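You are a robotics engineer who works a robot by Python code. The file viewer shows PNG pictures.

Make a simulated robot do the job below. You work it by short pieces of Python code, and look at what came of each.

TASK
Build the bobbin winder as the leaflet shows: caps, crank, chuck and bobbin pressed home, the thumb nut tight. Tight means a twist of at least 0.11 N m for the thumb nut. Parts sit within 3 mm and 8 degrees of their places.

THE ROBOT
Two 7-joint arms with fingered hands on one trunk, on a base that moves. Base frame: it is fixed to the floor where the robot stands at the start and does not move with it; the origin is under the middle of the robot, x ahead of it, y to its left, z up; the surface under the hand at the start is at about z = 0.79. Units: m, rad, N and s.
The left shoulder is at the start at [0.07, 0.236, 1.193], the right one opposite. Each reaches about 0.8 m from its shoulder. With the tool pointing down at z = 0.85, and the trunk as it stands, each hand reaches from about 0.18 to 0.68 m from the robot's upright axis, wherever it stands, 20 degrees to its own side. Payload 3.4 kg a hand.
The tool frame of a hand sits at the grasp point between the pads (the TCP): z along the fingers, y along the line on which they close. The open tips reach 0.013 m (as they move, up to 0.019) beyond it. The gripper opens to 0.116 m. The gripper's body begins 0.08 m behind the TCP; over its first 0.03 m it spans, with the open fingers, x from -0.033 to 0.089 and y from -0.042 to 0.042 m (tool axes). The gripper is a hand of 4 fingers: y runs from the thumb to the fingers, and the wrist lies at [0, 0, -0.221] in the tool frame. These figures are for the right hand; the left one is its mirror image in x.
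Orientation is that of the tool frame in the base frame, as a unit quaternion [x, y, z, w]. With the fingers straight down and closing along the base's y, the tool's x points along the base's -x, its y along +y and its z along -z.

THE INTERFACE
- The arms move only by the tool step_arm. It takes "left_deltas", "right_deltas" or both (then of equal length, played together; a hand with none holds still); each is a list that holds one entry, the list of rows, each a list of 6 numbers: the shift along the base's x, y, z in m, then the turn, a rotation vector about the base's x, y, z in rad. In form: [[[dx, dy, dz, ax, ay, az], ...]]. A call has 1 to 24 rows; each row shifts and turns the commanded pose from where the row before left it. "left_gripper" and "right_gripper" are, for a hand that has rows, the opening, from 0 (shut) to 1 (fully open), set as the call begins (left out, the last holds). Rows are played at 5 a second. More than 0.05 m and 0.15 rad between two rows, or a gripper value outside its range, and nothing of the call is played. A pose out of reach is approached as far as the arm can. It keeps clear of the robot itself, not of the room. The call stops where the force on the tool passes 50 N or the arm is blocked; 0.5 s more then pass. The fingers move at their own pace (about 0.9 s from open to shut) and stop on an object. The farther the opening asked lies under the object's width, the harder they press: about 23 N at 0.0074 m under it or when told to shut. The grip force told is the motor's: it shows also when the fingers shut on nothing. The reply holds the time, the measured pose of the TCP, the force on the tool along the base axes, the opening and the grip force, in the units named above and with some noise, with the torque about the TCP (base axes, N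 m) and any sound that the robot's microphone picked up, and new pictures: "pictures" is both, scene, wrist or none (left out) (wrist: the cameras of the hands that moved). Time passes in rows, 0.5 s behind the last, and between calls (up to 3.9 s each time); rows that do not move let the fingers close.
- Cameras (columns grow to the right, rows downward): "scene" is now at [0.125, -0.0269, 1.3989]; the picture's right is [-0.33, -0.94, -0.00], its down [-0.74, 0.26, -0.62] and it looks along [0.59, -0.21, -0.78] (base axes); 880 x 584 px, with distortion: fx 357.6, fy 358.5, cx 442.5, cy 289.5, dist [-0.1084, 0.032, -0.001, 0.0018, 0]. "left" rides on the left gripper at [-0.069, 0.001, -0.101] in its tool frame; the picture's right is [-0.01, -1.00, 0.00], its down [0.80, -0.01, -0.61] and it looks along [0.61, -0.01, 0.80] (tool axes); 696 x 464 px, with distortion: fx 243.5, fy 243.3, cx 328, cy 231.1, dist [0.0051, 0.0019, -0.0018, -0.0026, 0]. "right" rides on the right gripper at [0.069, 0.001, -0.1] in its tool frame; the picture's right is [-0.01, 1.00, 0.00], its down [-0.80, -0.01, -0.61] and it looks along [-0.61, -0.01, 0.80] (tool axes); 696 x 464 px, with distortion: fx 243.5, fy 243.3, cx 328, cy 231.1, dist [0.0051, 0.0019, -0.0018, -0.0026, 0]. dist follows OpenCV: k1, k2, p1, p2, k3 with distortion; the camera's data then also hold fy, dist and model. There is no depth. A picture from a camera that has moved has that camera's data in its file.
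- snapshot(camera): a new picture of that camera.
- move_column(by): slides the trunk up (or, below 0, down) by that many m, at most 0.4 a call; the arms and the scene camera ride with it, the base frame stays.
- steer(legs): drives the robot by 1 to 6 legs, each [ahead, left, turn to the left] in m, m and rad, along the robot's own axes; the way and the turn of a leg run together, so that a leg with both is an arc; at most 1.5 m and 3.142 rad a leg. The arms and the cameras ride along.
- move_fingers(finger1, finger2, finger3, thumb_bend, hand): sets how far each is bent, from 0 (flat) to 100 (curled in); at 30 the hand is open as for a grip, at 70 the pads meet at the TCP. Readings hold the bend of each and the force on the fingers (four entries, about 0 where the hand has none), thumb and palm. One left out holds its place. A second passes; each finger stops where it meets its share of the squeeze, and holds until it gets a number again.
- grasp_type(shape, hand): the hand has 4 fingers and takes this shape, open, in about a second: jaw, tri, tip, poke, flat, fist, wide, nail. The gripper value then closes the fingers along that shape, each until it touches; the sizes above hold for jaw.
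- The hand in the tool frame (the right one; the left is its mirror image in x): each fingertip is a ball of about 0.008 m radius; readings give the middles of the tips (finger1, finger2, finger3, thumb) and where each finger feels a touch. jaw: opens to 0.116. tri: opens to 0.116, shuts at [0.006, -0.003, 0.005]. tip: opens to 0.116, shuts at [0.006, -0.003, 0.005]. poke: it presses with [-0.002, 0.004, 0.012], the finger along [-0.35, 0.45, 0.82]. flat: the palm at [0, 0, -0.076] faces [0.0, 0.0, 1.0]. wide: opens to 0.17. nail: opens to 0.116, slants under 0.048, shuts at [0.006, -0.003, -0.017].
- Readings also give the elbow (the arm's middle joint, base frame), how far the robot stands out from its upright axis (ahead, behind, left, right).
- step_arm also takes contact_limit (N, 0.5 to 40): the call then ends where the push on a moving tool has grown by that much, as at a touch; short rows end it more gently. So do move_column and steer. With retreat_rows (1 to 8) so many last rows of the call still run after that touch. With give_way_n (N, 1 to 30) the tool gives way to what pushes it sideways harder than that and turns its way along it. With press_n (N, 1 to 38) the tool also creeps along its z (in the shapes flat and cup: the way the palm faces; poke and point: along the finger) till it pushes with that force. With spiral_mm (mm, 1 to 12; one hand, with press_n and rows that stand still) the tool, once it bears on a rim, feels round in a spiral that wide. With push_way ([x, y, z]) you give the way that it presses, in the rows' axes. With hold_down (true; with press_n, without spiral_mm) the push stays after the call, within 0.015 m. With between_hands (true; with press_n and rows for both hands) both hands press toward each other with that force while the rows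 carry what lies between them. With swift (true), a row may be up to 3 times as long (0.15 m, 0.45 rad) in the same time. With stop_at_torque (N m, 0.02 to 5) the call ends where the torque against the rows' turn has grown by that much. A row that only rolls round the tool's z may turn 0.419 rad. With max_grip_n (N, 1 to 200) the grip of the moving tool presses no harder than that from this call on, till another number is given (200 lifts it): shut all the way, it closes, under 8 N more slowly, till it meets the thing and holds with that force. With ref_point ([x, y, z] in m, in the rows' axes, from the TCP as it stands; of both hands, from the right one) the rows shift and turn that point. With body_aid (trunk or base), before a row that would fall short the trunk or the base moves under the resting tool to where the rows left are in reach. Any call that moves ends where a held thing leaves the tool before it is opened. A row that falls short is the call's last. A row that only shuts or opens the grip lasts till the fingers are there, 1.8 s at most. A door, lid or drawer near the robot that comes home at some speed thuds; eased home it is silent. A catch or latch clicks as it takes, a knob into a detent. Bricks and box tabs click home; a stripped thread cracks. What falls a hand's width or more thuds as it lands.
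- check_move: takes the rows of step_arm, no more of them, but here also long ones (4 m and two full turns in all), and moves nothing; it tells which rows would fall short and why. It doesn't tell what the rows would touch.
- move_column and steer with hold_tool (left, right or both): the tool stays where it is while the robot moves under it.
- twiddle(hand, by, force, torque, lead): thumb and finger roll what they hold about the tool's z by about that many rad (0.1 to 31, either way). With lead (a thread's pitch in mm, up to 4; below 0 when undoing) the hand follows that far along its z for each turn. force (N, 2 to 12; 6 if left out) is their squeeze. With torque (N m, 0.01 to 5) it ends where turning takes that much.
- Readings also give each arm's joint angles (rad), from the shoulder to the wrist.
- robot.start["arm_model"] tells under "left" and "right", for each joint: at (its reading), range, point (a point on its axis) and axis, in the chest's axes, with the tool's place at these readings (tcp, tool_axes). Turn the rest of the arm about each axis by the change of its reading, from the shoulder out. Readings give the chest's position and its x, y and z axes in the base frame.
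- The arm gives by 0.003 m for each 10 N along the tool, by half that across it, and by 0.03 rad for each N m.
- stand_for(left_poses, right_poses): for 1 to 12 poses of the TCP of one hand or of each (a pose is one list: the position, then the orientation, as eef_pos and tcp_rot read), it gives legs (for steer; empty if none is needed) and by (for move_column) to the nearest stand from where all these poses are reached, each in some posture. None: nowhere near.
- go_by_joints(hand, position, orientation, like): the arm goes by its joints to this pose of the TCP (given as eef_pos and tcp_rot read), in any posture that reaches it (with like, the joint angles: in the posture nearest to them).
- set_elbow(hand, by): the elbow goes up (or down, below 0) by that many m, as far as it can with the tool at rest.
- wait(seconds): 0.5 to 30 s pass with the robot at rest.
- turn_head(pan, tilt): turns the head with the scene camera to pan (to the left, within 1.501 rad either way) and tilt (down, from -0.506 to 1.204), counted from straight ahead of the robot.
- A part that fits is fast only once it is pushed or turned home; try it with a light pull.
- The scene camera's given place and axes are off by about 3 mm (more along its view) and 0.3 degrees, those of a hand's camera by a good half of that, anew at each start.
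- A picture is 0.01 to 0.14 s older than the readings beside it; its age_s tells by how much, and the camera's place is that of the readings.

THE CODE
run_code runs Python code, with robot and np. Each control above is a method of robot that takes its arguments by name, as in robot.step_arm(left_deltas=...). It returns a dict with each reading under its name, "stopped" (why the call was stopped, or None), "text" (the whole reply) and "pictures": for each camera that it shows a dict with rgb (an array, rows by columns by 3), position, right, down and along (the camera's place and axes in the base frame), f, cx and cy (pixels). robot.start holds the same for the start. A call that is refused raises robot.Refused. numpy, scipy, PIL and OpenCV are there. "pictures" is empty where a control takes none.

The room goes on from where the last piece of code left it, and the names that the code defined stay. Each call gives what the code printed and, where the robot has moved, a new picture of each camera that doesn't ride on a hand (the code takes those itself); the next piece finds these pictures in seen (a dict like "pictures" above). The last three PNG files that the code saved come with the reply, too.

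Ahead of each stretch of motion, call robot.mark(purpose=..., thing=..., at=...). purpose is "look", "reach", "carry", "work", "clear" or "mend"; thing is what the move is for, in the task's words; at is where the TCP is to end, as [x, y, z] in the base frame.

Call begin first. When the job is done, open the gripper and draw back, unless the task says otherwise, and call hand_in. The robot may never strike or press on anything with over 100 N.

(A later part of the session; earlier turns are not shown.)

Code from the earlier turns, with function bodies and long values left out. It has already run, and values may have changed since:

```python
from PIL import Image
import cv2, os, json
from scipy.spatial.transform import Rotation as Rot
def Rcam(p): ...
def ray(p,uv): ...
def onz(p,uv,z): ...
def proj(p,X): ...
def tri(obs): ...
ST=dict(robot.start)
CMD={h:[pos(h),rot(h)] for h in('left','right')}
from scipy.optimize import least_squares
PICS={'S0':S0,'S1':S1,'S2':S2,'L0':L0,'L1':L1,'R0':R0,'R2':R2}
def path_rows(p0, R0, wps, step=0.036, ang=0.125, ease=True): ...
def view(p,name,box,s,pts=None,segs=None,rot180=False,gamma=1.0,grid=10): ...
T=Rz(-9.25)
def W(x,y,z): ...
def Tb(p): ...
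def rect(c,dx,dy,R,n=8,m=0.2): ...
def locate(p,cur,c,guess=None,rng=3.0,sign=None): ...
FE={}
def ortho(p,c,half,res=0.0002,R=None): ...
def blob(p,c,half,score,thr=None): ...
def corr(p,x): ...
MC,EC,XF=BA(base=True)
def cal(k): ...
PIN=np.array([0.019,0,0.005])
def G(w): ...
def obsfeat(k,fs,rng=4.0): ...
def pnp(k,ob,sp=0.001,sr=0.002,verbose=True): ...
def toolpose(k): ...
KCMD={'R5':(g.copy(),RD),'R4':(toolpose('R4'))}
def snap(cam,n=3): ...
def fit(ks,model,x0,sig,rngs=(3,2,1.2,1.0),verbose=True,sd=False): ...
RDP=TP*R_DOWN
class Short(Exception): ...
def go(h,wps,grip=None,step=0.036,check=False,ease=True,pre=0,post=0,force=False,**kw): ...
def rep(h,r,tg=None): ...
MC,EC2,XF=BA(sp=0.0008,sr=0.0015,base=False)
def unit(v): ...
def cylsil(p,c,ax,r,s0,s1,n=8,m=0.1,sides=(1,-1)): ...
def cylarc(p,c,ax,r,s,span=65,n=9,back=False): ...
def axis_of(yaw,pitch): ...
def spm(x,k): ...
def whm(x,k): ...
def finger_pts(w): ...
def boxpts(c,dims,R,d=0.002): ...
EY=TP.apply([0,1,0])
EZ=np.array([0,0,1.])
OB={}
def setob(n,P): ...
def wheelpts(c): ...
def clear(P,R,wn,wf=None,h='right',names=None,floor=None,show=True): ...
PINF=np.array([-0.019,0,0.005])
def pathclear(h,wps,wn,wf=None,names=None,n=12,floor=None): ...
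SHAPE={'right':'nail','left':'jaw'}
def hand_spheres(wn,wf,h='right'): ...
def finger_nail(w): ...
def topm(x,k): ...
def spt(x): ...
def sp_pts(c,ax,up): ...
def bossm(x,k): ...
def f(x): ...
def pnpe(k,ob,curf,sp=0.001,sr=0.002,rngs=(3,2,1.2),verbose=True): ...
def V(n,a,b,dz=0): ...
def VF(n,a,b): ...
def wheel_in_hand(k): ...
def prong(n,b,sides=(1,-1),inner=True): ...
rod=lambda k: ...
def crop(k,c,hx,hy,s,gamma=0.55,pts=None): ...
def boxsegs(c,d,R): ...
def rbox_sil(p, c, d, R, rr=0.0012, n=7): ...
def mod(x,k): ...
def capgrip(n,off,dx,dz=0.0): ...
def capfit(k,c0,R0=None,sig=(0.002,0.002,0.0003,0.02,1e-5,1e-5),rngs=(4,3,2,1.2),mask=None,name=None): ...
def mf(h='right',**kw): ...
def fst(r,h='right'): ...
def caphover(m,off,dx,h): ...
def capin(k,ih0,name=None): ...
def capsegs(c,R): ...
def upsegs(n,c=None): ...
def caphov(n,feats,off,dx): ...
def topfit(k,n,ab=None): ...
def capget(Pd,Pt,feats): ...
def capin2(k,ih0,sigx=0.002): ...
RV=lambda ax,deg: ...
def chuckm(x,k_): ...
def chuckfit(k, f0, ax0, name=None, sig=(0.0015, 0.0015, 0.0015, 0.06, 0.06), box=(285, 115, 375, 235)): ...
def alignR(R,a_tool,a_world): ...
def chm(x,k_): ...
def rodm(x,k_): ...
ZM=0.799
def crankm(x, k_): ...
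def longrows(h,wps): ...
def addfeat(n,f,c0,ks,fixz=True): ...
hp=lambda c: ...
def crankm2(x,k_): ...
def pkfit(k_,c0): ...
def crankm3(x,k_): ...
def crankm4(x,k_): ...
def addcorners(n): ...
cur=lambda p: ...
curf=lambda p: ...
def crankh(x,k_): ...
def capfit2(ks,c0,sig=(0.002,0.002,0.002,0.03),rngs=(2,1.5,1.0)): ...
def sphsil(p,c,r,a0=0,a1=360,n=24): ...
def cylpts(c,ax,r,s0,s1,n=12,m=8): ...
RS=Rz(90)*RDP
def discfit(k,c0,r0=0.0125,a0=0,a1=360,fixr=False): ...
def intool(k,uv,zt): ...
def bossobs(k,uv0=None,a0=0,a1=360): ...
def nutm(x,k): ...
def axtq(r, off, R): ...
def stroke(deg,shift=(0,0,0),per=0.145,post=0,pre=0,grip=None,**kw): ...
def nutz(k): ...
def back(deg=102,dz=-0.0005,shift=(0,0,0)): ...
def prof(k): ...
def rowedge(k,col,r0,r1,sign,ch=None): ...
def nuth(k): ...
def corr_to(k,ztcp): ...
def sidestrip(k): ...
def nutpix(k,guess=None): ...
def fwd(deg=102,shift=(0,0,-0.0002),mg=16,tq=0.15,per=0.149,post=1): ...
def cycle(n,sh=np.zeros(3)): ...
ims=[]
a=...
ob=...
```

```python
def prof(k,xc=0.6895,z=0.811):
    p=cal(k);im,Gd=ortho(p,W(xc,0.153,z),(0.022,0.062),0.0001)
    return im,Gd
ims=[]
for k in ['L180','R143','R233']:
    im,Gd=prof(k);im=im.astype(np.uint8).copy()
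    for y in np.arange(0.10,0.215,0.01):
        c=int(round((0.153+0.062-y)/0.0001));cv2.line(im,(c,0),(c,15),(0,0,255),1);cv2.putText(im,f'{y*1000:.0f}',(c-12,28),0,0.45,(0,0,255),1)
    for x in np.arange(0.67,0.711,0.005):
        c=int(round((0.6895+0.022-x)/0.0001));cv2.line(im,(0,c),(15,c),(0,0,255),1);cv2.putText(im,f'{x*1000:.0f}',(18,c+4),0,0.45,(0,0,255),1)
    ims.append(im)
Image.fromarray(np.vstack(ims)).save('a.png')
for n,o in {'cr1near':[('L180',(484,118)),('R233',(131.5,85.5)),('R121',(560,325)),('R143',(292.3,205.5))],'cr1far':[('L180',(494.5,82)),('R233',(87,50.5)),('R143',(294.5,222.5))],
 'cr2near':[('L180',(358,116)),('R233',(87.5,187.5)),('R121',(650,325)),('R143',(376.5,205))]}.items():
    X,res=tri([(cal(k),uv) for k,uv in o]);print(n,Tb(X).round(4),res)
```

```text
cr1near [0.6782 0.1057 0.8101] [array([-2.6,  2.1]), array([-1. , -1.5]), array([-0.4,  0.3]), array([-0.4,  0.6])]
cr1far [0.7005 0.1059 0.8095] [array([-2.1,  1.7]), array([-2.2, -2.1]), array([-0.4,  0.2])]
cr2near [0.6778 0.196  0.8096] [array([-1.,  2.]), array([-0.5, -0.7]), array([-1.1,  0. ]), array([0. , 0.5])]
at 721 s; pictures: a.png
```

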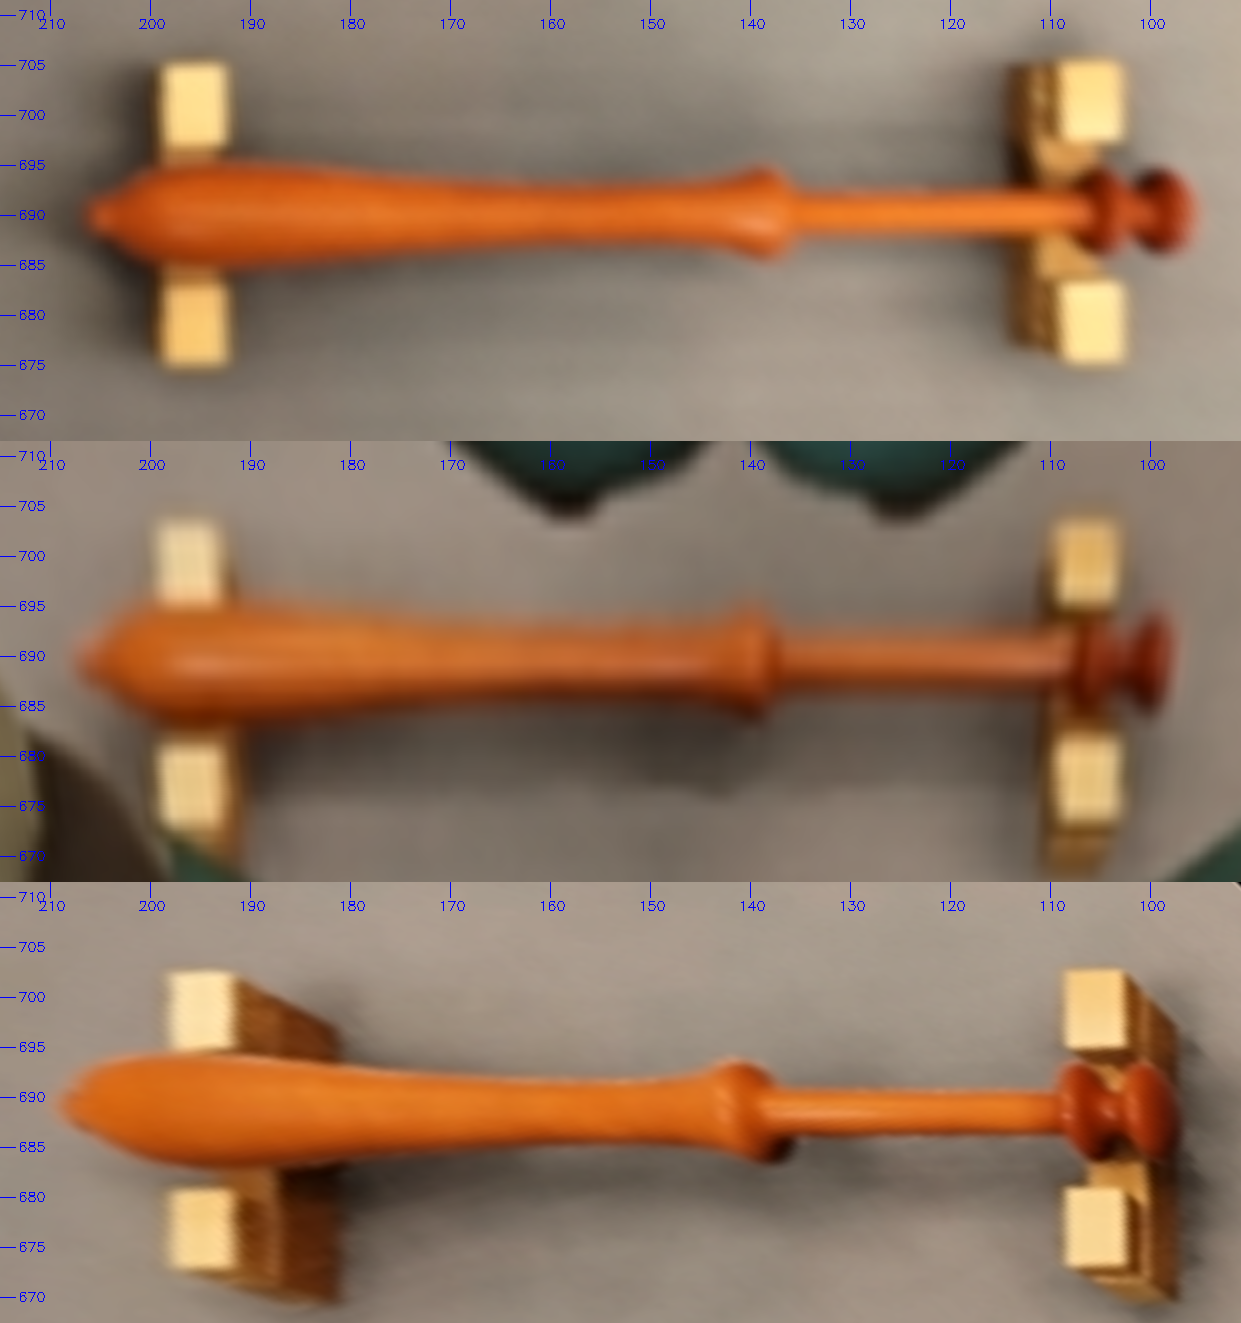

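```python
BX,BZ=0.6893,0.811
PROF=np.array([(0,0.5),(1,1.8),(3,2.2),(5,3.8),(8,4.8),(13,5.2),(20,4.9),(27,4.35),(37,3.6),(47,3.1),(58,3.1),(63,3.5),(67,4.5),(69,4.3),(71,2.25),(98,2.25),(99.5,3.8),(101,4.3),(103,3.2),(104,1.8),(105,3),(107,4.3),(109,3.5),(110,0.5)])/1000
setob('spool',cylpts(W(0.5975,0.0233,0.826),EZ,0.019,0,0.05,24,14))
cr=[]
for yc in(0.1058,0.196):
    for x in np.arange(0.674,0.7045,0.002):
        for y in(yc-0.0032,yc,yc+0.0032):
            for z in(0.8,0.805,0.8098): cr.append(W(x,y,z))
setob('cradle',np.array(cr))
setob('leaf',np.array([W(0.757+0.25*(z-0.8),y,z) for y in np.arange(-0.1,0.35,0.006) for z in np.arange(0.8,1.1,0.006)]))
print(list(OB),SHAPE)
Pg=W(BX,0.143,BZ+0.005)
print(clear(Pg,RS,0.03,floor=ZM))
for z in(0.816,0.86,0.93):
    go('right',[(W(0.5972,0.0251,0.92),RS),(W(BX,0.143,0.92),RS),(W(BX,0.143,z),RS)],check=True)
print(robot.check_move(right_deltas=[path_rows(*CMD['right'],[(W(0.5972,0.0251,0.92),RS),(W(BX,0.143,0.92),RS),(Pg,RS)],0.05,ease=False)])['text'])
print(robot.stand_for(right_poses=[list(map(float,np.r_[Pg,RS.as_quat()])),list(map(float,np.r_[W(0.45,0.147,0.893),RDP.as_quat()]))])['text'])
print(ST['text'][:2500] if 'text' in ST else ST.keys())
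```

```text
['mNL', 'mNR', 'mFL', 'mFR', 'cap1', 'cap2', 'cap3', 'cap4', 'stud', 'spin', 'wheel', 'disc1', 'disc2', 'plate', 'chuck', 'peg', 'crank', 'nut', 'gpin', 'pin', 'felt', 'spool', 'cradle', 'leaf'] {'right': 'jaw', 'left': 'jaw'}
{'cradle': 8.8, 'floor': 4.0}
11 every row is in reach
9 every row is in reach
8 every row is in reach
every row is in reach
right fingertips at the last pose, as now bent (base frame): [[0.687, 0.014, 0.811], [0.692, 0.052, 0.811], [0.719, 0.047, 0.811], [0.713, 0.01, 0.811]]
legs: [[0.0, 0.0, 0.524]]
by: 0.0
clock: 721.0
left_eef_pos: [0.5284, 0.2784, 1.0002]
left_tcp_rot: [-0.646, 0.763, -0.001, -0.001]
left_ft_force: [-0.3, 0.0, -0.7]
left_torque: [-0.01, -0.01, -0.01]
left_gripper_width: 0.097
left_gripper_force: 0.0
left_shape: jaw
left_bend: [37.0, 37.0, 37.0, 36.0]
left_finger forces: [0.1, 0.0, 0.1, 0.0, 0.0, 0.1]
left_fingertips: [[-0.0194, 0.0569, 0.0051], [0.0195, 0.0548, 0.0047], [0.0191, -0.0565, 0.0053], [-0.019, -0.0553, 0.0046]]
left_joint angles: [1.471, 0.661, -1.356, 1.731, -1.625, 1.73, 0.752]
left_elbow: [0.3227, 0.4973, 1.1739]
right_eef_pos: [0.5935, -0.0712, 0.8697]
right_tcp_rot: [-0.651, 0.759, -0.001, 0.0]
right_ft_force: [-0.3, -0.5, -0.4]
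right_torque: [-0.03, 0.01, 0.0]
right_gripper_width: 0.0153
right_gripper_force: 10.0
right_shape: jaw
right_bend: [67.0, 66.0, 66.0, 65.0]
right_finger forces: [9.7, 11.5, 11.0, 0.1, 12.7, 0.0]
right_fingertips: [[0.0188, 0.013, 0.0041], [-0.0192, 0.0145, 0.0045], [-0.0192, -0.0139, 0.0041], [0.0192, -0.0138, 0.0035]]
right_touch: [[0.0148, 0.0101, 0.004], [-0.015, 0.01, 0.0044], [-0.0151, -0.0094, 0.0045], [0.0154, -0.0097, 0.0045]]
right_joint angles: [1.328, 0.845, -1.56, 1.66, -1.752, 1.414, 1.121]
right_elbow: [0.3974, -0.3017, 1.1429]
right joints allow a turn about the tool's z of: [1.92, -4.014]
trunk travel left (down, up): [-0.699, 0.241]
robot x, y, heading: [0.0743, 0.0787, 0.135]
stands out: [0.554, 0.263, 0.45, 0.487]
chest position: [0.0772, 0.0787, 1.1916]
chest axes: [[0.9903, 0.1391, -0.003], [-0.1391, 0.9903, 0.0004], [0.0031, 0.0, 1.0]]
head pan, tilt: [-0.421, 0.949]
stopped in row 16 (right hand): the force on the tool changed by as much as was asked; the commanded pose now lies on the row's line, as far along as the tool got
at 721 s; pictures: scene
```

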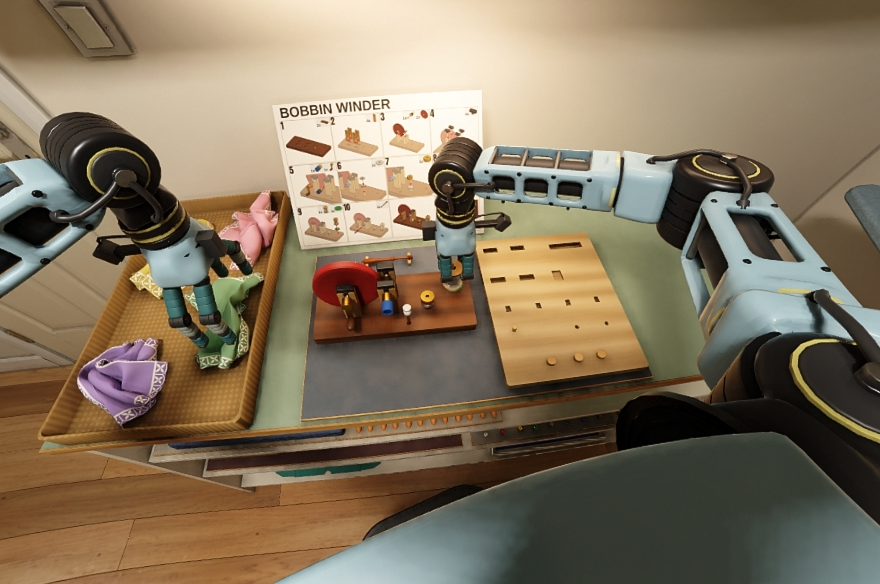

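```python
def chk(wps,h='right',step=0.05):
    rows=[];P0,R0=CMD[h]
    for w in wps:
        rows.append(list(map(float,np.r_[w[0]-P0,(w[1]*R0.inv()).as_rotvec()])));P0,R0=w[0],w[1]
    return robot.check_move(**{h+'_deltas':[rows]})['text']
base=[(W(0.5972,0.0251,0.92),RS),(W(BX,0.143,0.92),RS),(Pg,RS),(W(BX,0.143,0.94),RS)]
for xx in(0.46,0.43,0.41):
  for yaw in (0,):
    Rr=Rot.from_euler('z',yaw,degrees=True)*RDP
    print(xx,yaw,chk(base+[(W(0.56,0.10,0.95),Rot.from_euler('z',45,degrees=True)*RDP),(W(xx,0.147,0.94),Rr),(W(xx,0.147,0.893),Rr)])[:900])
print([ (round(j['range'][0],2),round(j['range'][1],2)) for j in robot.start['arm_model']['right']['joints']] if 'joints' in robot.start['arm_model']['right'] else robot.start['arm_model']['right'])
```

```text
0.46 0 every row is in reach
right fingertips at the last pose, as now bent (base frame): [[0.46, 0.087, 0.888], [0.498, 0.082, 0.888], [0.494, 0.055, 0.888], [0.456, 0.061, 0.888]]
0.43 0 every row is in reach
right fingertips at the last pose, as now bent (base frame): [[0.431, 0.092, 0.888], [0.468, 0.087, 0.888], [0.464, 0.06, 0.888], [0.426, 0.066, 0.888]]
0.41 0 every row is in reach
right fingertips at the last pose, as now bent (base frame): [[0.411, 0.095, 0.888], [0.449, 0.09, 0.888], [0.444, 0.063, 0.888], [0.407, 0.069, 0.888]]
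{'at': [0.17087, 1.84254, 0.19618, 2.21063, -1.13254, 1.69419, 2.2417], 'range': [[-1.15192, 2.96706], [-0.40143, 2.56563], [-2.56563, 2.56563], [0.03491, 2.51327], [-2.86234, 2.86234], [-2.00713, 2.00713], [-3.00197, 3.00197]], 'point': [[0.067, -0.1677, 0.0005], [0.067, -0.2346, 0.0006], [0.0632, -0.3136, 0.0223], [0.0811, -0.4964, 0.0834], [0.1715, -0.4577, 0.1077], [0.3318, -0.3303, 0.1336], [0.332, -0.3304, 0.0786]], 'axis': [[0.0, -1.0, 0.0013], [-0.985, -0.0002, -0.1725], [-0.0463, -0.963, 0.2656], [-0.3549, 0.2644, 0.8967], [0.7766, 0.6173, 0.1254], [-0.6219, 0.7831, -0.0038], [0.0041, -0.0016, -1.0]], 'slides': [False, False, False, False, False, False, False], 'tcp': [0.3327, -0.3307, -0.0878], 'tool_axes': [[-1.0, -0.0003, -0.0041], [-0.0003, 1.0, -0.0016], [0.0041, -0.0016, -1.0]]}
at 721 s; pictures: scene
```

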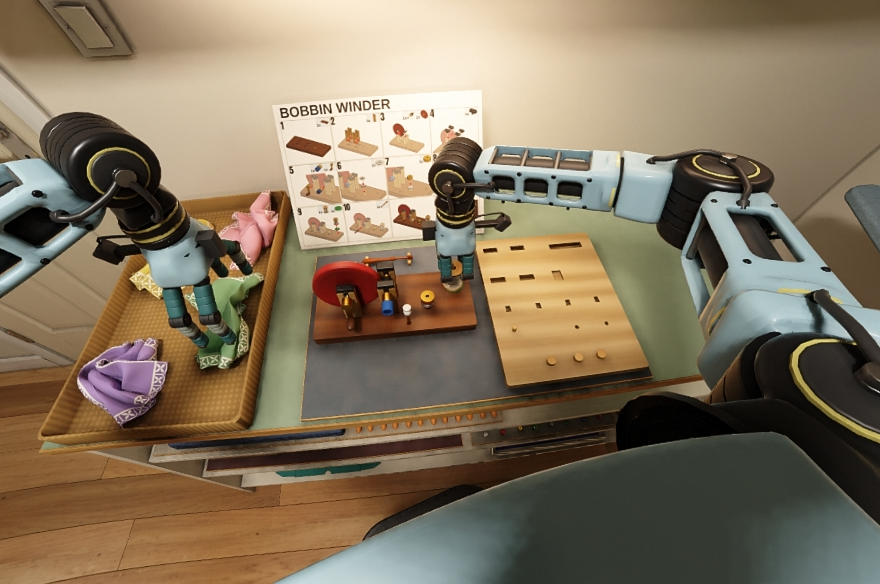

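```python
p0=CMD['right'][0].copy()
wps=[(W(0.5972,0.0238,0.915),RS,0.02),(W(0.66,0.06,0.915),RS),(W(BX,0.125,0.885),RS),(W(BX,0.143,0.85),RS,0.02)]
print(pathclear('right',wps,0.04,n=20))
robot.mark(purpose='carry',thing='spool',at=(p0-0.0013*EY).tolist())
r=go('right',[(p0-0.0013*EY,RS)],post=1);fst(r)
robot.mark(purpose='clear',thing='spool',at=wps[0][0].tolist())
r=go('right',wps[:1],grip=G(0.04),pre=3,max_grip_n=200,ease=False);fst(r)
kR1=snap('right',3)
robot.mark(purpose='reach',thing='bobbin',at=wps[-1][0].tolist())
r=go('right',wps[1:],grip=G(0.026));fst(r)
kR=snap('right',4);kL=snap('left',3);kS=snap('scene',3);print(kR1,kR,kL,kS)
Image.fromarray(PICS[kR]['rgb'].astype(np.uint8)).save('a.png')
Image.fromarray(PICS[kR1]['rgb'].astype(np.uint8)).save('b.png')
```

```text
{'spool': 5.7, 'pin': 9.5}
[722.0] r cmd=[0.598  0.0237 0.8699] read-cmd=[-0.9 -0.1 -0.8] cam-cmd=[-0.3  0.2  0.2] rot=[ 0.1 -0.1 -0.3] F'=[ 0.1  0.6 -1.4] Tq'=[ 0.01  0.   -0.04] w=0.0153 ff=[9.9, 11.6, 11.4, 0.0, 12.7, 0.1] stop=None
[722.0] jaw w=0.0153 gf=9.9 bend=[67.0, 66.0, 66.0, 65.0] ff=[9.9, 11.6, 11.4, 0.0, 12.7, 0.1] F'=[ 0.1  0.6 -1.4] tips=[[18.8, 13.0, 4.1], [-19.2, 14.5, 4.5], [-19.2, -13.9, 4.1], [19.2, -13.8, 3.5]] touch=[[0.0149, 0.0093, 0.0038], [-0.0153, 0.0099, 0.0037], [-0.015, -0.0099, 0.0036], [0.0164, -0.0093, 0.0038]]
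[724.6] r cmd=[0.5972 0.0238 0.915 ] read-cmd=[-2.   2.1 -1.6] cam-cmd=[ 0.2  0.1 -1.5] rot=[ 0.1 -0.2 -0.2] F'=[-0.1  0.1  0.3] Tq'=[-0.    0.03  0.  ] w=0.0411 ff=[0.1, 0.0, 0.0, 0.1, 0.1, 0.0] stop=None
[724.6] jaw w=0.0411 gf=0.0 bend=[56.0, 56.0, 56.0, 55.0] ff=[0.1, 0.0, 0.0, 0.1, 0.1, 0.0] F'=[-0.1  0.1  0.3] tips=[[19.9, 27.9, 4.7], [-19.2, 27.8, 5.5], [-18.8, -28.5, 4.8], [18.7, -28.0, 4.1]] touch=None
[727.4] r cmd=[0.6893 0.143  0.85  ] read-cmd=[0.8 0.7 0.3] cam-cmd=[1.9 0.4 0.3] rot=[ 0.  -0.1 -0.2] F'=[-0.5 -0.1  0.4] Tq'=[-0.01 -0.    0.01] w=0.0274 ff=[0.0, 0.0, 0.0, 0.0, 0.0, 0.1] stop=None
[727.4] jaw w=0.0274 gf=0.1 bend=[61.0, 61.0, 61.0, 60.0] ff=[0.0, 0.0, 0.0, 0.0, 0.0, 0.1] F'=[-0.5 -0.1  0.4] tips=[[18.5, 20.8, 5.0], [-18.2, 20.7, 3.6], [-19.1, -20.2, 4.7], [18.8, -21.3, 3.5]] touch=None
R311 R312 L313 S314
at 727 s; pictures: scene, a.png, b.png
```

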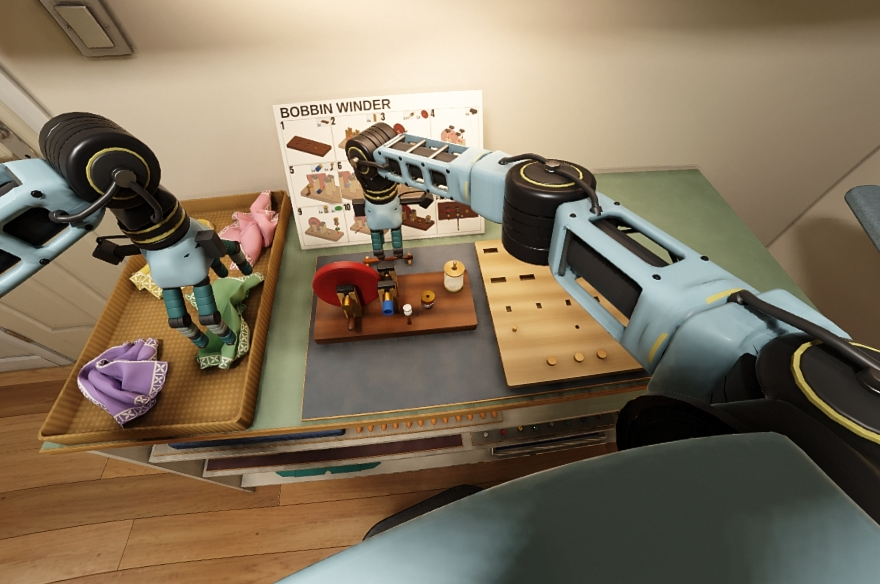

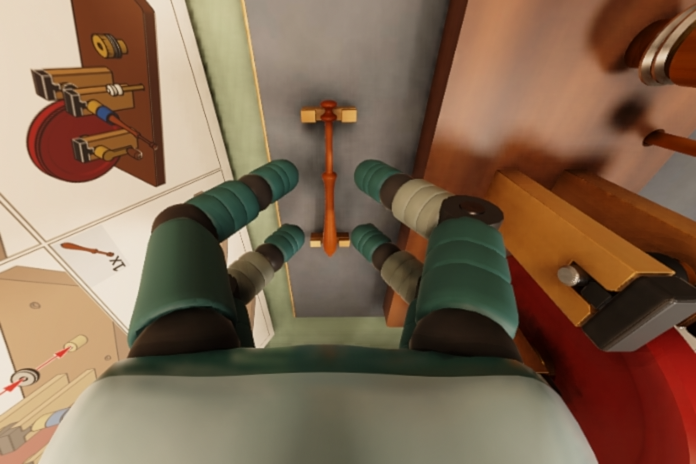

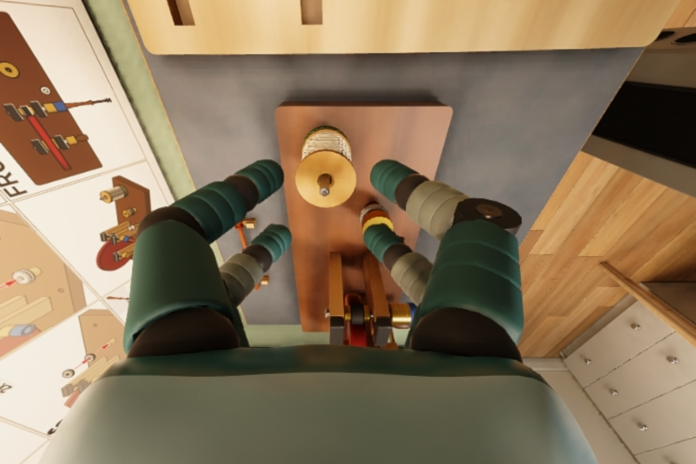

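```python
view(cal('R312'),'a.png',(280,90,380,270),7)
```

```text
at 727 s; pictures: a.png
```

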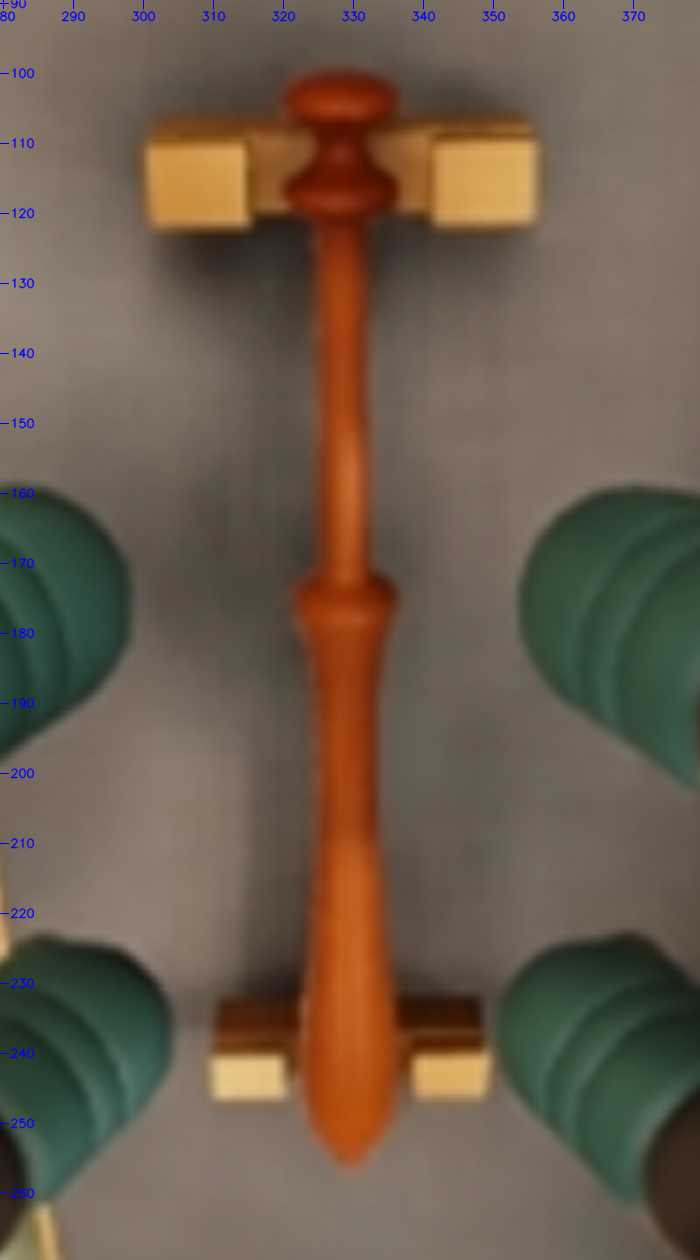

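```python
def cr_rects(c,yaw,sp=0.090,xo=0.011,dx=0.008,dy=0.006):
    Rr=Rot.from_euler('z',yaw)*T
    return [(c+Rr.apply([sx*xo,sy*sp/2,0]),Rr) for sy in(-1,1) for sx in(-1,1)]
c0=W(0.6892,0.151,0.8098)
obsC={}
for k,names in {'R312':[0,1,2,3],'R233':[0,1,2,3],'L180':[0,1,2,3],'R143':[0,1,2,3],'R121':[0,2],'L193':[2,3]}.items():
    p=cal(k);obsC[k]={}
    for i in names:
        c,Rr=cr_rects(c0,0)[i]
        X,ar=blob(p,c,0.0075,lambda a:a[...,1]) if False else (c,0)
        g={'R312':{0:(349,115.7),1:(307.5,116),2:(344,243.3),3:(315,243.5)},'R233':{0:(131.5,85.5),1:(87,50.5),2:(87.5,187.5),3:(51,166.5)},'L180':{0:(483,118),1:(494.5,82),2:(358,116),3:(360.5,79.5)},'R143':{0:(292.3,205.5),1:(294.5,222.5),2:(376.5,205),3:(374.5,222.5)},'R121':{0:(560,325),2:(650,325)},'L193':{2:(431.5,127.5),3:(452,127.5)}}[k][i]
        uv,res,gr=locate(p,rect(c,0.008,0.006,Rr),c,guess=g,rng=1.5)
        obsC[k][i]=uv;print(k,i,np.round(uv,2),round(res,2),round(gr,2))
ks=list(obsC)
def fB(z):
    c=c0+z[:3]*0.003;yaw=z[3]*0.02;sp=0.090+z[4]*0.002;xo=0.011+z[5]*0.001;out=[z]
    Rs_=cr_rects(c,yaw,sp,xo)
    for j,k in enumerate(ks):
        s6=np.r_[[0.0012]*3,[0.003]*3]
        q=corr(cal(k),z[6+6*j:12+6*j]*s6)
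        for i,uv in obsC[k].items(): out.append((proj(q,Rs_[i][0])[0]-uv)/0.25)
    return np.concatenate(out)
s=least_squares(fB,np.zeros(6+6*len(ks)));z=s.x
cC=c0+z[:3]*0.003;print(Tb(cC),np.degrees(z[3]*0.02),0.09+z[4]*0.002,0.011+z[5]*0.001,np.abs(s.fun[len(z):]).max()*0.25)
for j,k in enumerate(ks): print(k,(Tb(Rcam(cal(k))@z[6+6*j:9+6*j])*1.2).round(2),np.degrees(Tb(Rcam(cal(k))@z[9+6*j:12+6*j])*0.003).round(2))
ZB=z
```

```text
R312 0 [348.83 115.71] 0.08 0.17
R312 1 [307.58 116.18] 0.11 0.31
R312 2 [343.96 243.25] 0.07 -0.11
R312 3 [314.95 243.47] 0.08 0.04
R233 0 [131.87  85.54] 0.1 0.09
R233 1 [86.5  50.73] 0.08 0.17
R233 2 [ 87.36 187.44] 0.13 0.02
R233 3 [ 49.95 166.81] 0.18 0.08
L180 0 [482.36 118.6 ] 0.11 -0.12
L180 1 [494.22  82.34] 0.04 -0.09
L180 2 [357.98 116.49] 0.18 -0.03
L180 3 [360.74  79.76] 0.1 -0.18
R143 0 [292.39 206.19] 0.03 -0.12
R143 1 [294.17 222.61] 0.07 0.0
R143 2 [376.6  205.62] 0.06 -0.11
R143 3 [374.57 222.55] 0.04 -0.0
R121 0 [560.42 325.22] 0.08 -0.25
R121 2 [649.15 325.53] 0.08 -0.35
L193 2 [431.39 127.46] 0.07 -0.42
L193 3 [451.76 127.52] 0.06 -0.2
[0.6894 0.1511 0.8104] 0.16698123393056416 0.08978495234643209 0.011014832419506503 0.1929033728513332
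R312 [-0.74  0.38 -0.32] [ 0.04  0.05 -0.05]
R233 [0.81 0.16 0.57] [-0.07 -0.08  0.01]
L180 [-0.59  0.32 -0.39] [ 0.02  0.04 -0.02]
R143 [ 0.57 -0.01 -0.23] [ 0.02 -0.04 -0.05]
R121 [-0.03 -0.77  0.23] [ 0.05 -0.02  0.01]
L193 [-0.05 -0.09  0.04] [-0.01  0.   -0.  ]
at 727 s; pictures: none, as the robot has not moved
```

```python
for j,k in enumerate(ks): EC[k]=EC.get(k,np.zeros(6))+ZB[6+6*j:12+6*j]*np.r_[[0.0012]*3,[0.003]*3]
for i,(c,_) in enumerate(cr_rects(cC,ZB[3]*0.02,0.09+ZB[4]*0.002,0.011+ZB[5]*0.001)):
    XF[f'cr{i}']=c;FE[f'cr{i}']={'c':c,'f':(lambda c_:rect(c_,0.008,0.006,T))}
def rad(s): return np.interp(s,PROF[:,0],PROF[:,1])
def bobsil(p,tip,ax,ss,gr=0.):
    # ax: from tip toward knob
    ax=unit(ax);P=[];Tn=[]
    def pt(s,sg):
        r=rad(s)+gr;dr=(rad(s+0.0015)-rad(s-0.0015))/0.003;c=tip+ax*s
        o=p['position']-c;oa=o@ax;op=o-ax*oa;d=np.linalg.norm(op);e1=op/d;e2=np.cross(ax,e1)
        ca=np.clip((r+dr*oa)/d,-0.99,0.99);sa=np.sqrt(1-ca*ca)
        return c+r*(ca*e1+sg*sa*e2)
    for sg in(1,-1):
        for s in ss:
            a=pt(s,sg);b=pt(s+0.0005,sg);P.append(a);Tn.append(unit(b-a))
    return np.array(P),np.array(Tn)
SS=np.r_[np.arange(0.019,0.060,0.003),np.arange(0.076,0.094,0.002)]
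def mod(x,k):
    tip=W(x[0],0.207,x[1]);kn=W(x[2],0.097,x[3]);return bobsil(cal(k),tip,kn-tip,SS,x[4])
x=fit(['R312','R233','L180','R143','R121'],mod,[0.6894,0.8115,0.6894,0.8115,0],[0.002]*4+[0.0005],rngs=(1.5,1.2,1.0),sd=True);print(x.round(4))
XB=x
ims=[]
for k,box,s_ in(('R312',(280,90,380,270),5),('R233',(30,30,130,210),5)):
    p=cal(k);ims.append(view(p,None,box,s_,pts=mod(x,k)[0][::2]))
Image.fromarray(np.hstack(ims)).save('a.png')
view(cal('R121'),'b.png',(530,305,670,350),9,pts=mod(x,'R121')[0][::2])
P,Rr=toolpose('R312');print('tool',Tb(P).round(4),np.degrees(Tb((Rr*RS.inv()).as_rotvec())).round(2))
# mat height from the cradle's foot
p=cal('R312');o,d=ray(p,(316,232));o_,d_=Tb(o),Tb(d);t=(Tb(XF['cr3'])[1]-0.003-o_[1])/d_[1];print('foot',o_+d_*t)
print('collar',Tb(onz(p,(329,175.5),0.812)),'knob',Tb(onz(p,(328.3,103.8),0.812)),'disc',Tb(onz(p,(328.3,116.8),0.812)))
```

```text
med res px 0.19 n 206 sd [0.13 0.31 0.11 0.28 0.04]
[ 0.6894  0.8118  0.6895  0.8111 -0.0003]
tool [0.6904 0.1439 0.8501] [ 0.08 -0.04 -0.21]
foot [0.6999 0.193  0.7999]
collar [0.6893 0.1397 0.812 ] knob [0.6894 0.1001 0.812 ] disc [0.6895 0.1063 0.812 ]
at 727 s; pictures: a.png, b.png
```

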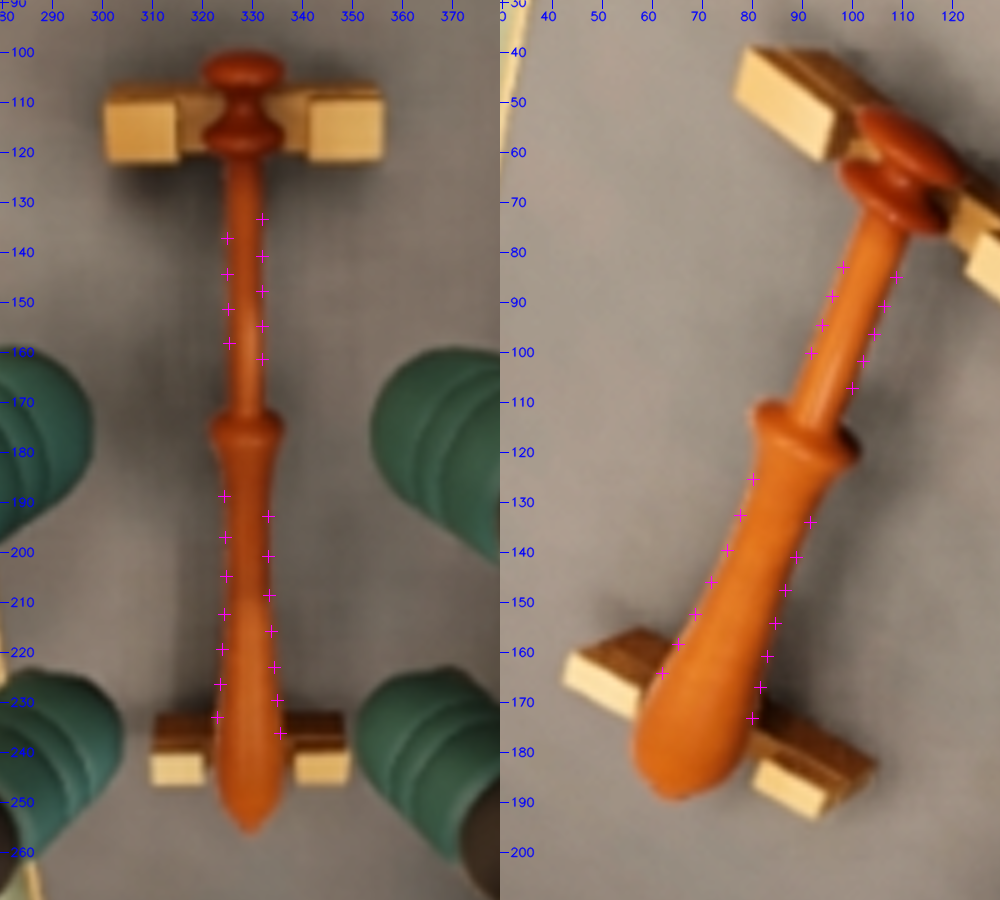

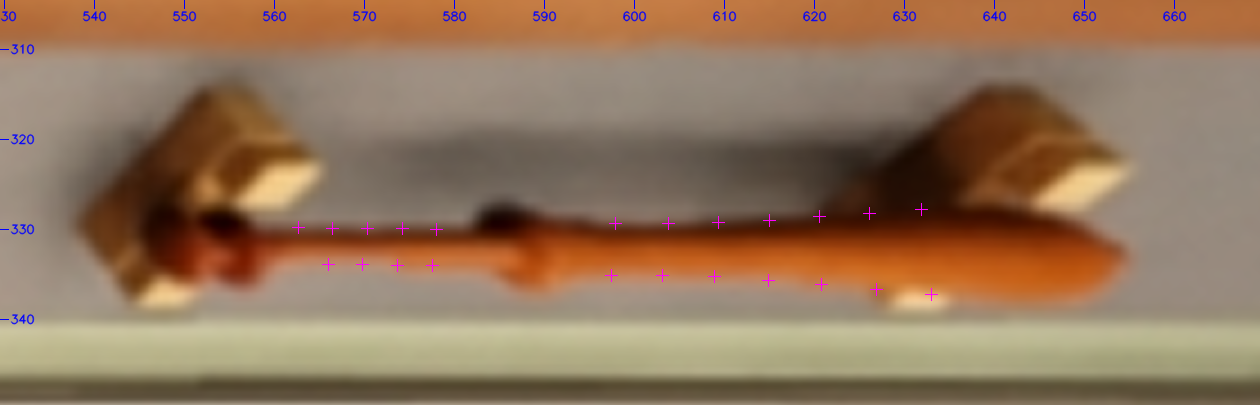

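```python
print(PIN,PINF)
p=cal('R311');view(p,'a.png',(0,10,130,200),7)
view(cal('R312'),'b.png',(10,0,180,200),6)
```

```text
[0.019 0.    0.005] [-0.019  0.     0.005]
at 727 s; pictures: a.png, b.png
```

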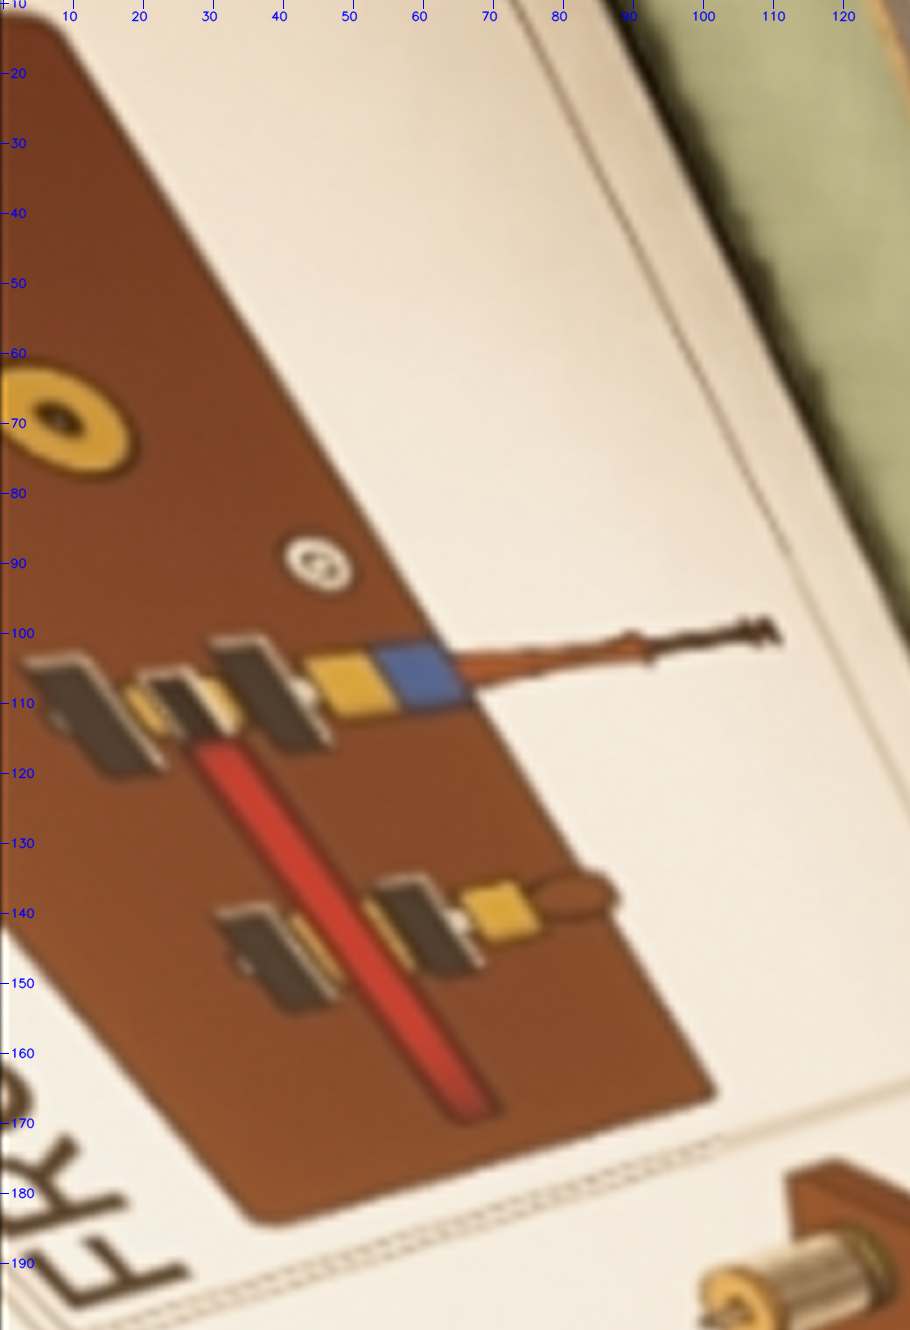

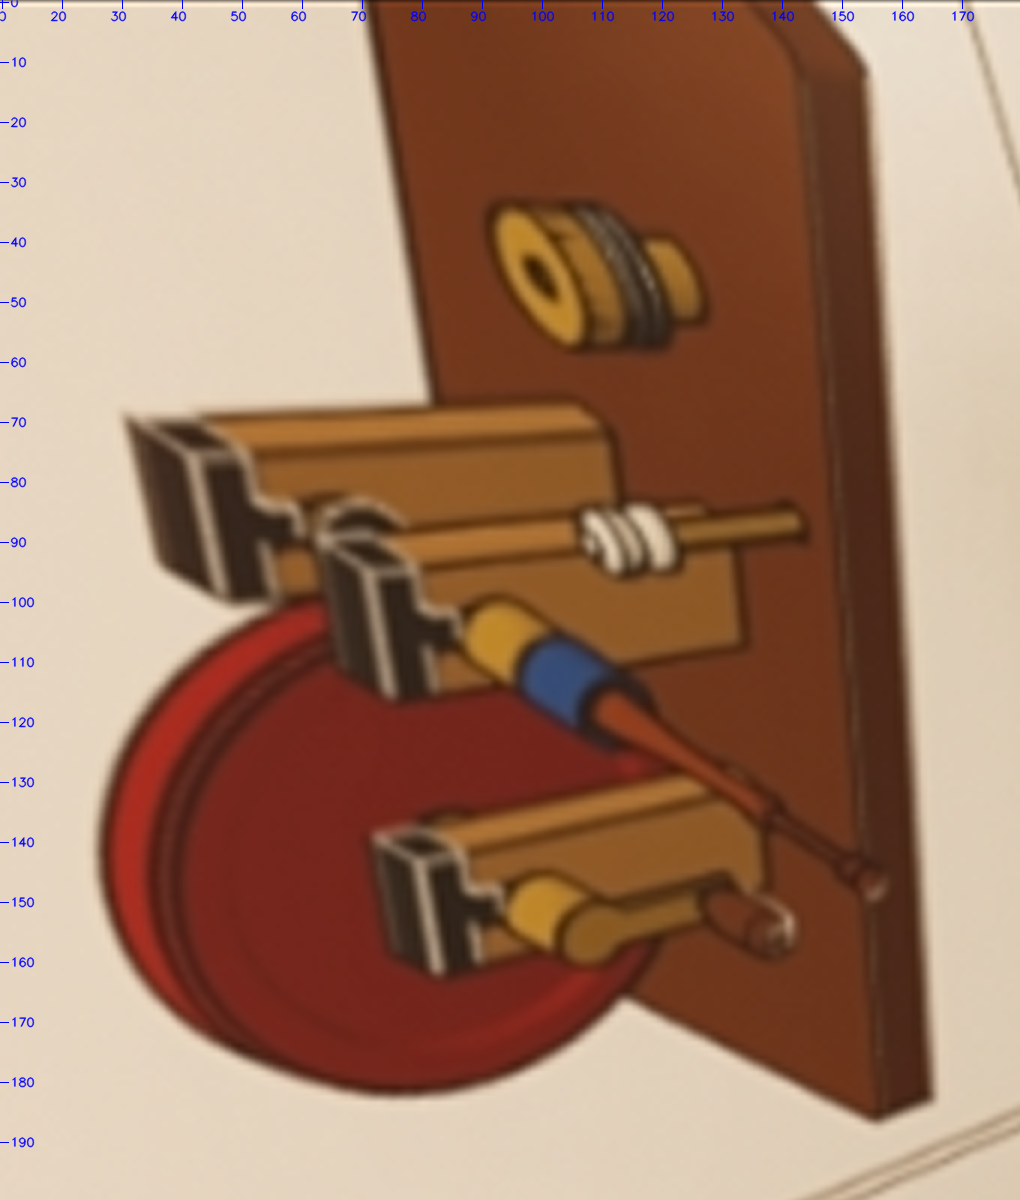

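```python
Pt=W(0.6894,0.145,0.8159)
off=toolpose('R312')[0]-KCMD['R312'][0];print(Tb(off))
Rg=Rot.from_euler('z',0.2,degrees=True)*RS
robot.mark(purpose='reach',thing='bobbin',at=Pt.tolist())
r=go('right',[(Pt-off+0.008*EZ,Rg,0.012),(Pt-off,Rg,0.003)],post=1,contact_limit=4);fst(r)
kR=snap('right',4);print(kR)
o=obsfeat(kR,['cr0','cr1'],rng=3);print(o)
Image.fromarray(PICS[kR]['rgb'].astype(np.uint8)).save('b.png')
view(cal(kR),'a.png',(260,110,400,310),5,pts=np.vstack([[XF[f'cr{i}'] for i in range(4)],mod(XB,kR)[0][::2]]))
```

```text
[0.0011 0.0009 0.0001]
[730.6] r cmd=[0.6883 0.1441 0.8158] read-cmd=[-1.1 -1.4 -1. ] cam-cmd=[ 0.9 -0.9  0.1] rot=[-0.1 -0.   0.1] F'=[ 1.   0.5 -1. ] Tq'=[ 0.01  0.   -0.03] w=0.0274 ff=[0.1, 0.0, 0.0, 0.1, 0.0, 0.0] stop=None
[730.6] jaw w=0.0274 gf=0.0 bend=[61.0, 61.0, 61.0, 60.0] ff=[0.1, 0.0, 0.0, 0.1, 0.0, 0.0] F'=[ 1.   0.5 -1. ] tips=[[18.5, 20.8, 5.0], [-18.2, 20.7, 3.6], [-19.1, -20.2, 4.7], [18.8, -21.3, 3.5]] touch=None
R315
{'cr0': array([348.5792, 135.7771]), 'cr1': array([296.9916, 135.6871])}
at 731 s; pictures: scene, b.png, a.png
```

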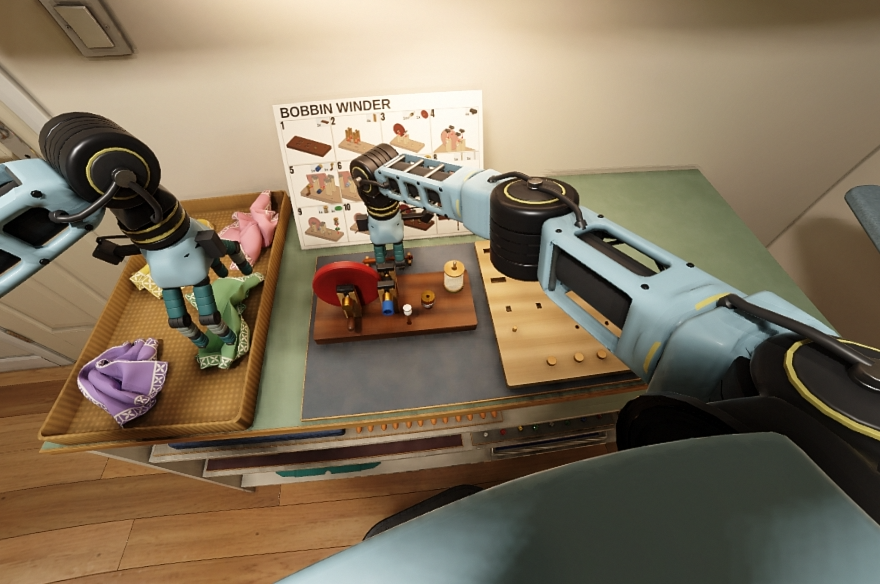

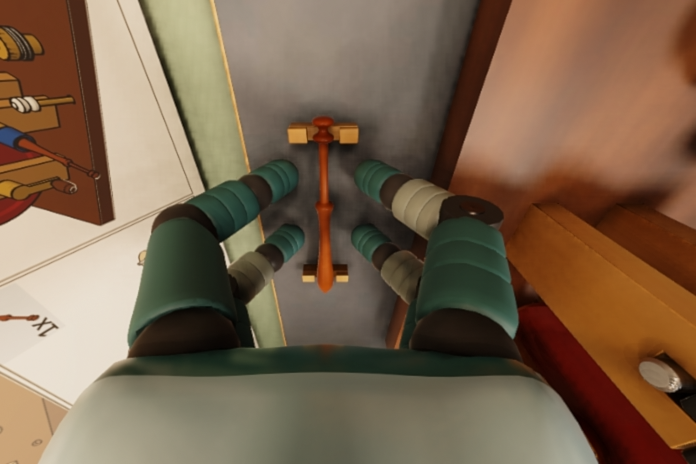

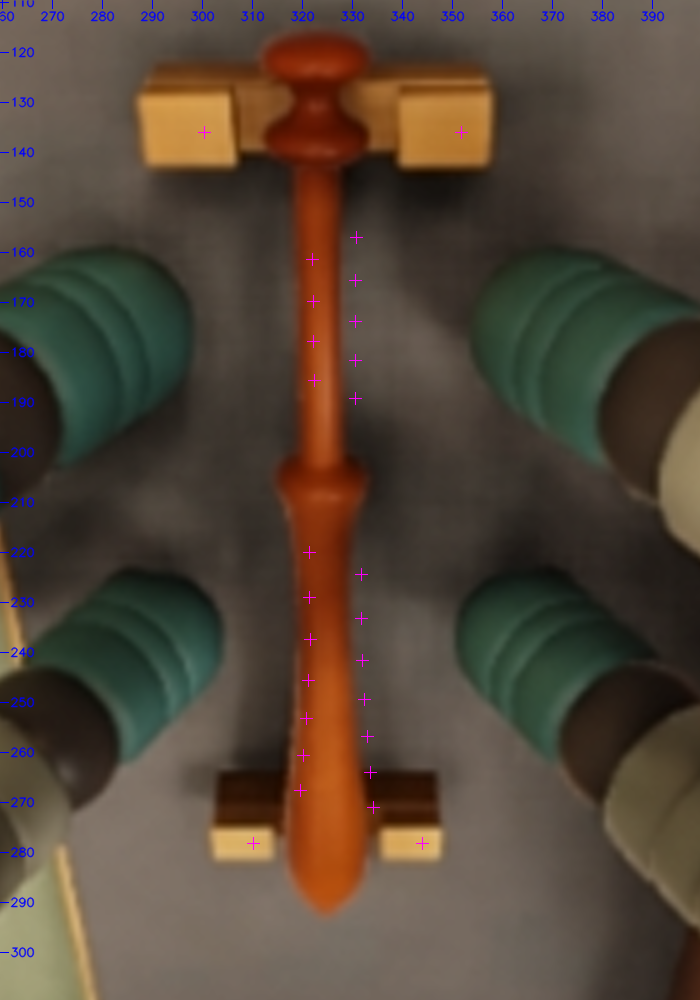

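```python
o=obsfeat('R315',['cr0','cr1','cr2','cr3'],rng=4);print(o);pnp('R315',o,sp=0.002,sr=0.002)
P,Rr=toolpose('R315');print('tool',Tb(P).round(4),np.degrees(Tb((Rr*RS.inv()).as_rotvec())).round(2))
for y,z in((0.126,0.8113),(0.164,0.8115)): print((Rr.inv().apply(W(0.6894,y,z)-P)*1000).round(1))
# fingertip balls seen in the same picture
p=cal('R315')
tips=np.array(ST['right_fingertips'])
view(p,'a.png',(260,140,400,280),7,segs=[sphsil(p,P+Rr.apply(t),0.008)[0] for t in tips])
```

```text
{'cr0': array([348.5791, 135.7771]), 'cr1': array([296.9916, 135.6871]), 'cr2': array([341.6601, 278.2606]), 'cr3': array([308.0442, 278.3215])}
R315 pnp shift T-frame mm [-1.4   0.21 -0.31] deg [-0.    0.01  0.  ] {'cr0': [0.0, 0.0], 'cr1': [0.0, 0.0], 'cr2': [0.1, 0.0], 'cr3': [-0.1, -0.0]}
tool [0.6878 0.1435 0.8156] [-0.1   0.01  0.27]
[17.5 -1.4  4.3]
[-20.5  -1.8   4. ]
at 731 s; pictures: a.png
```

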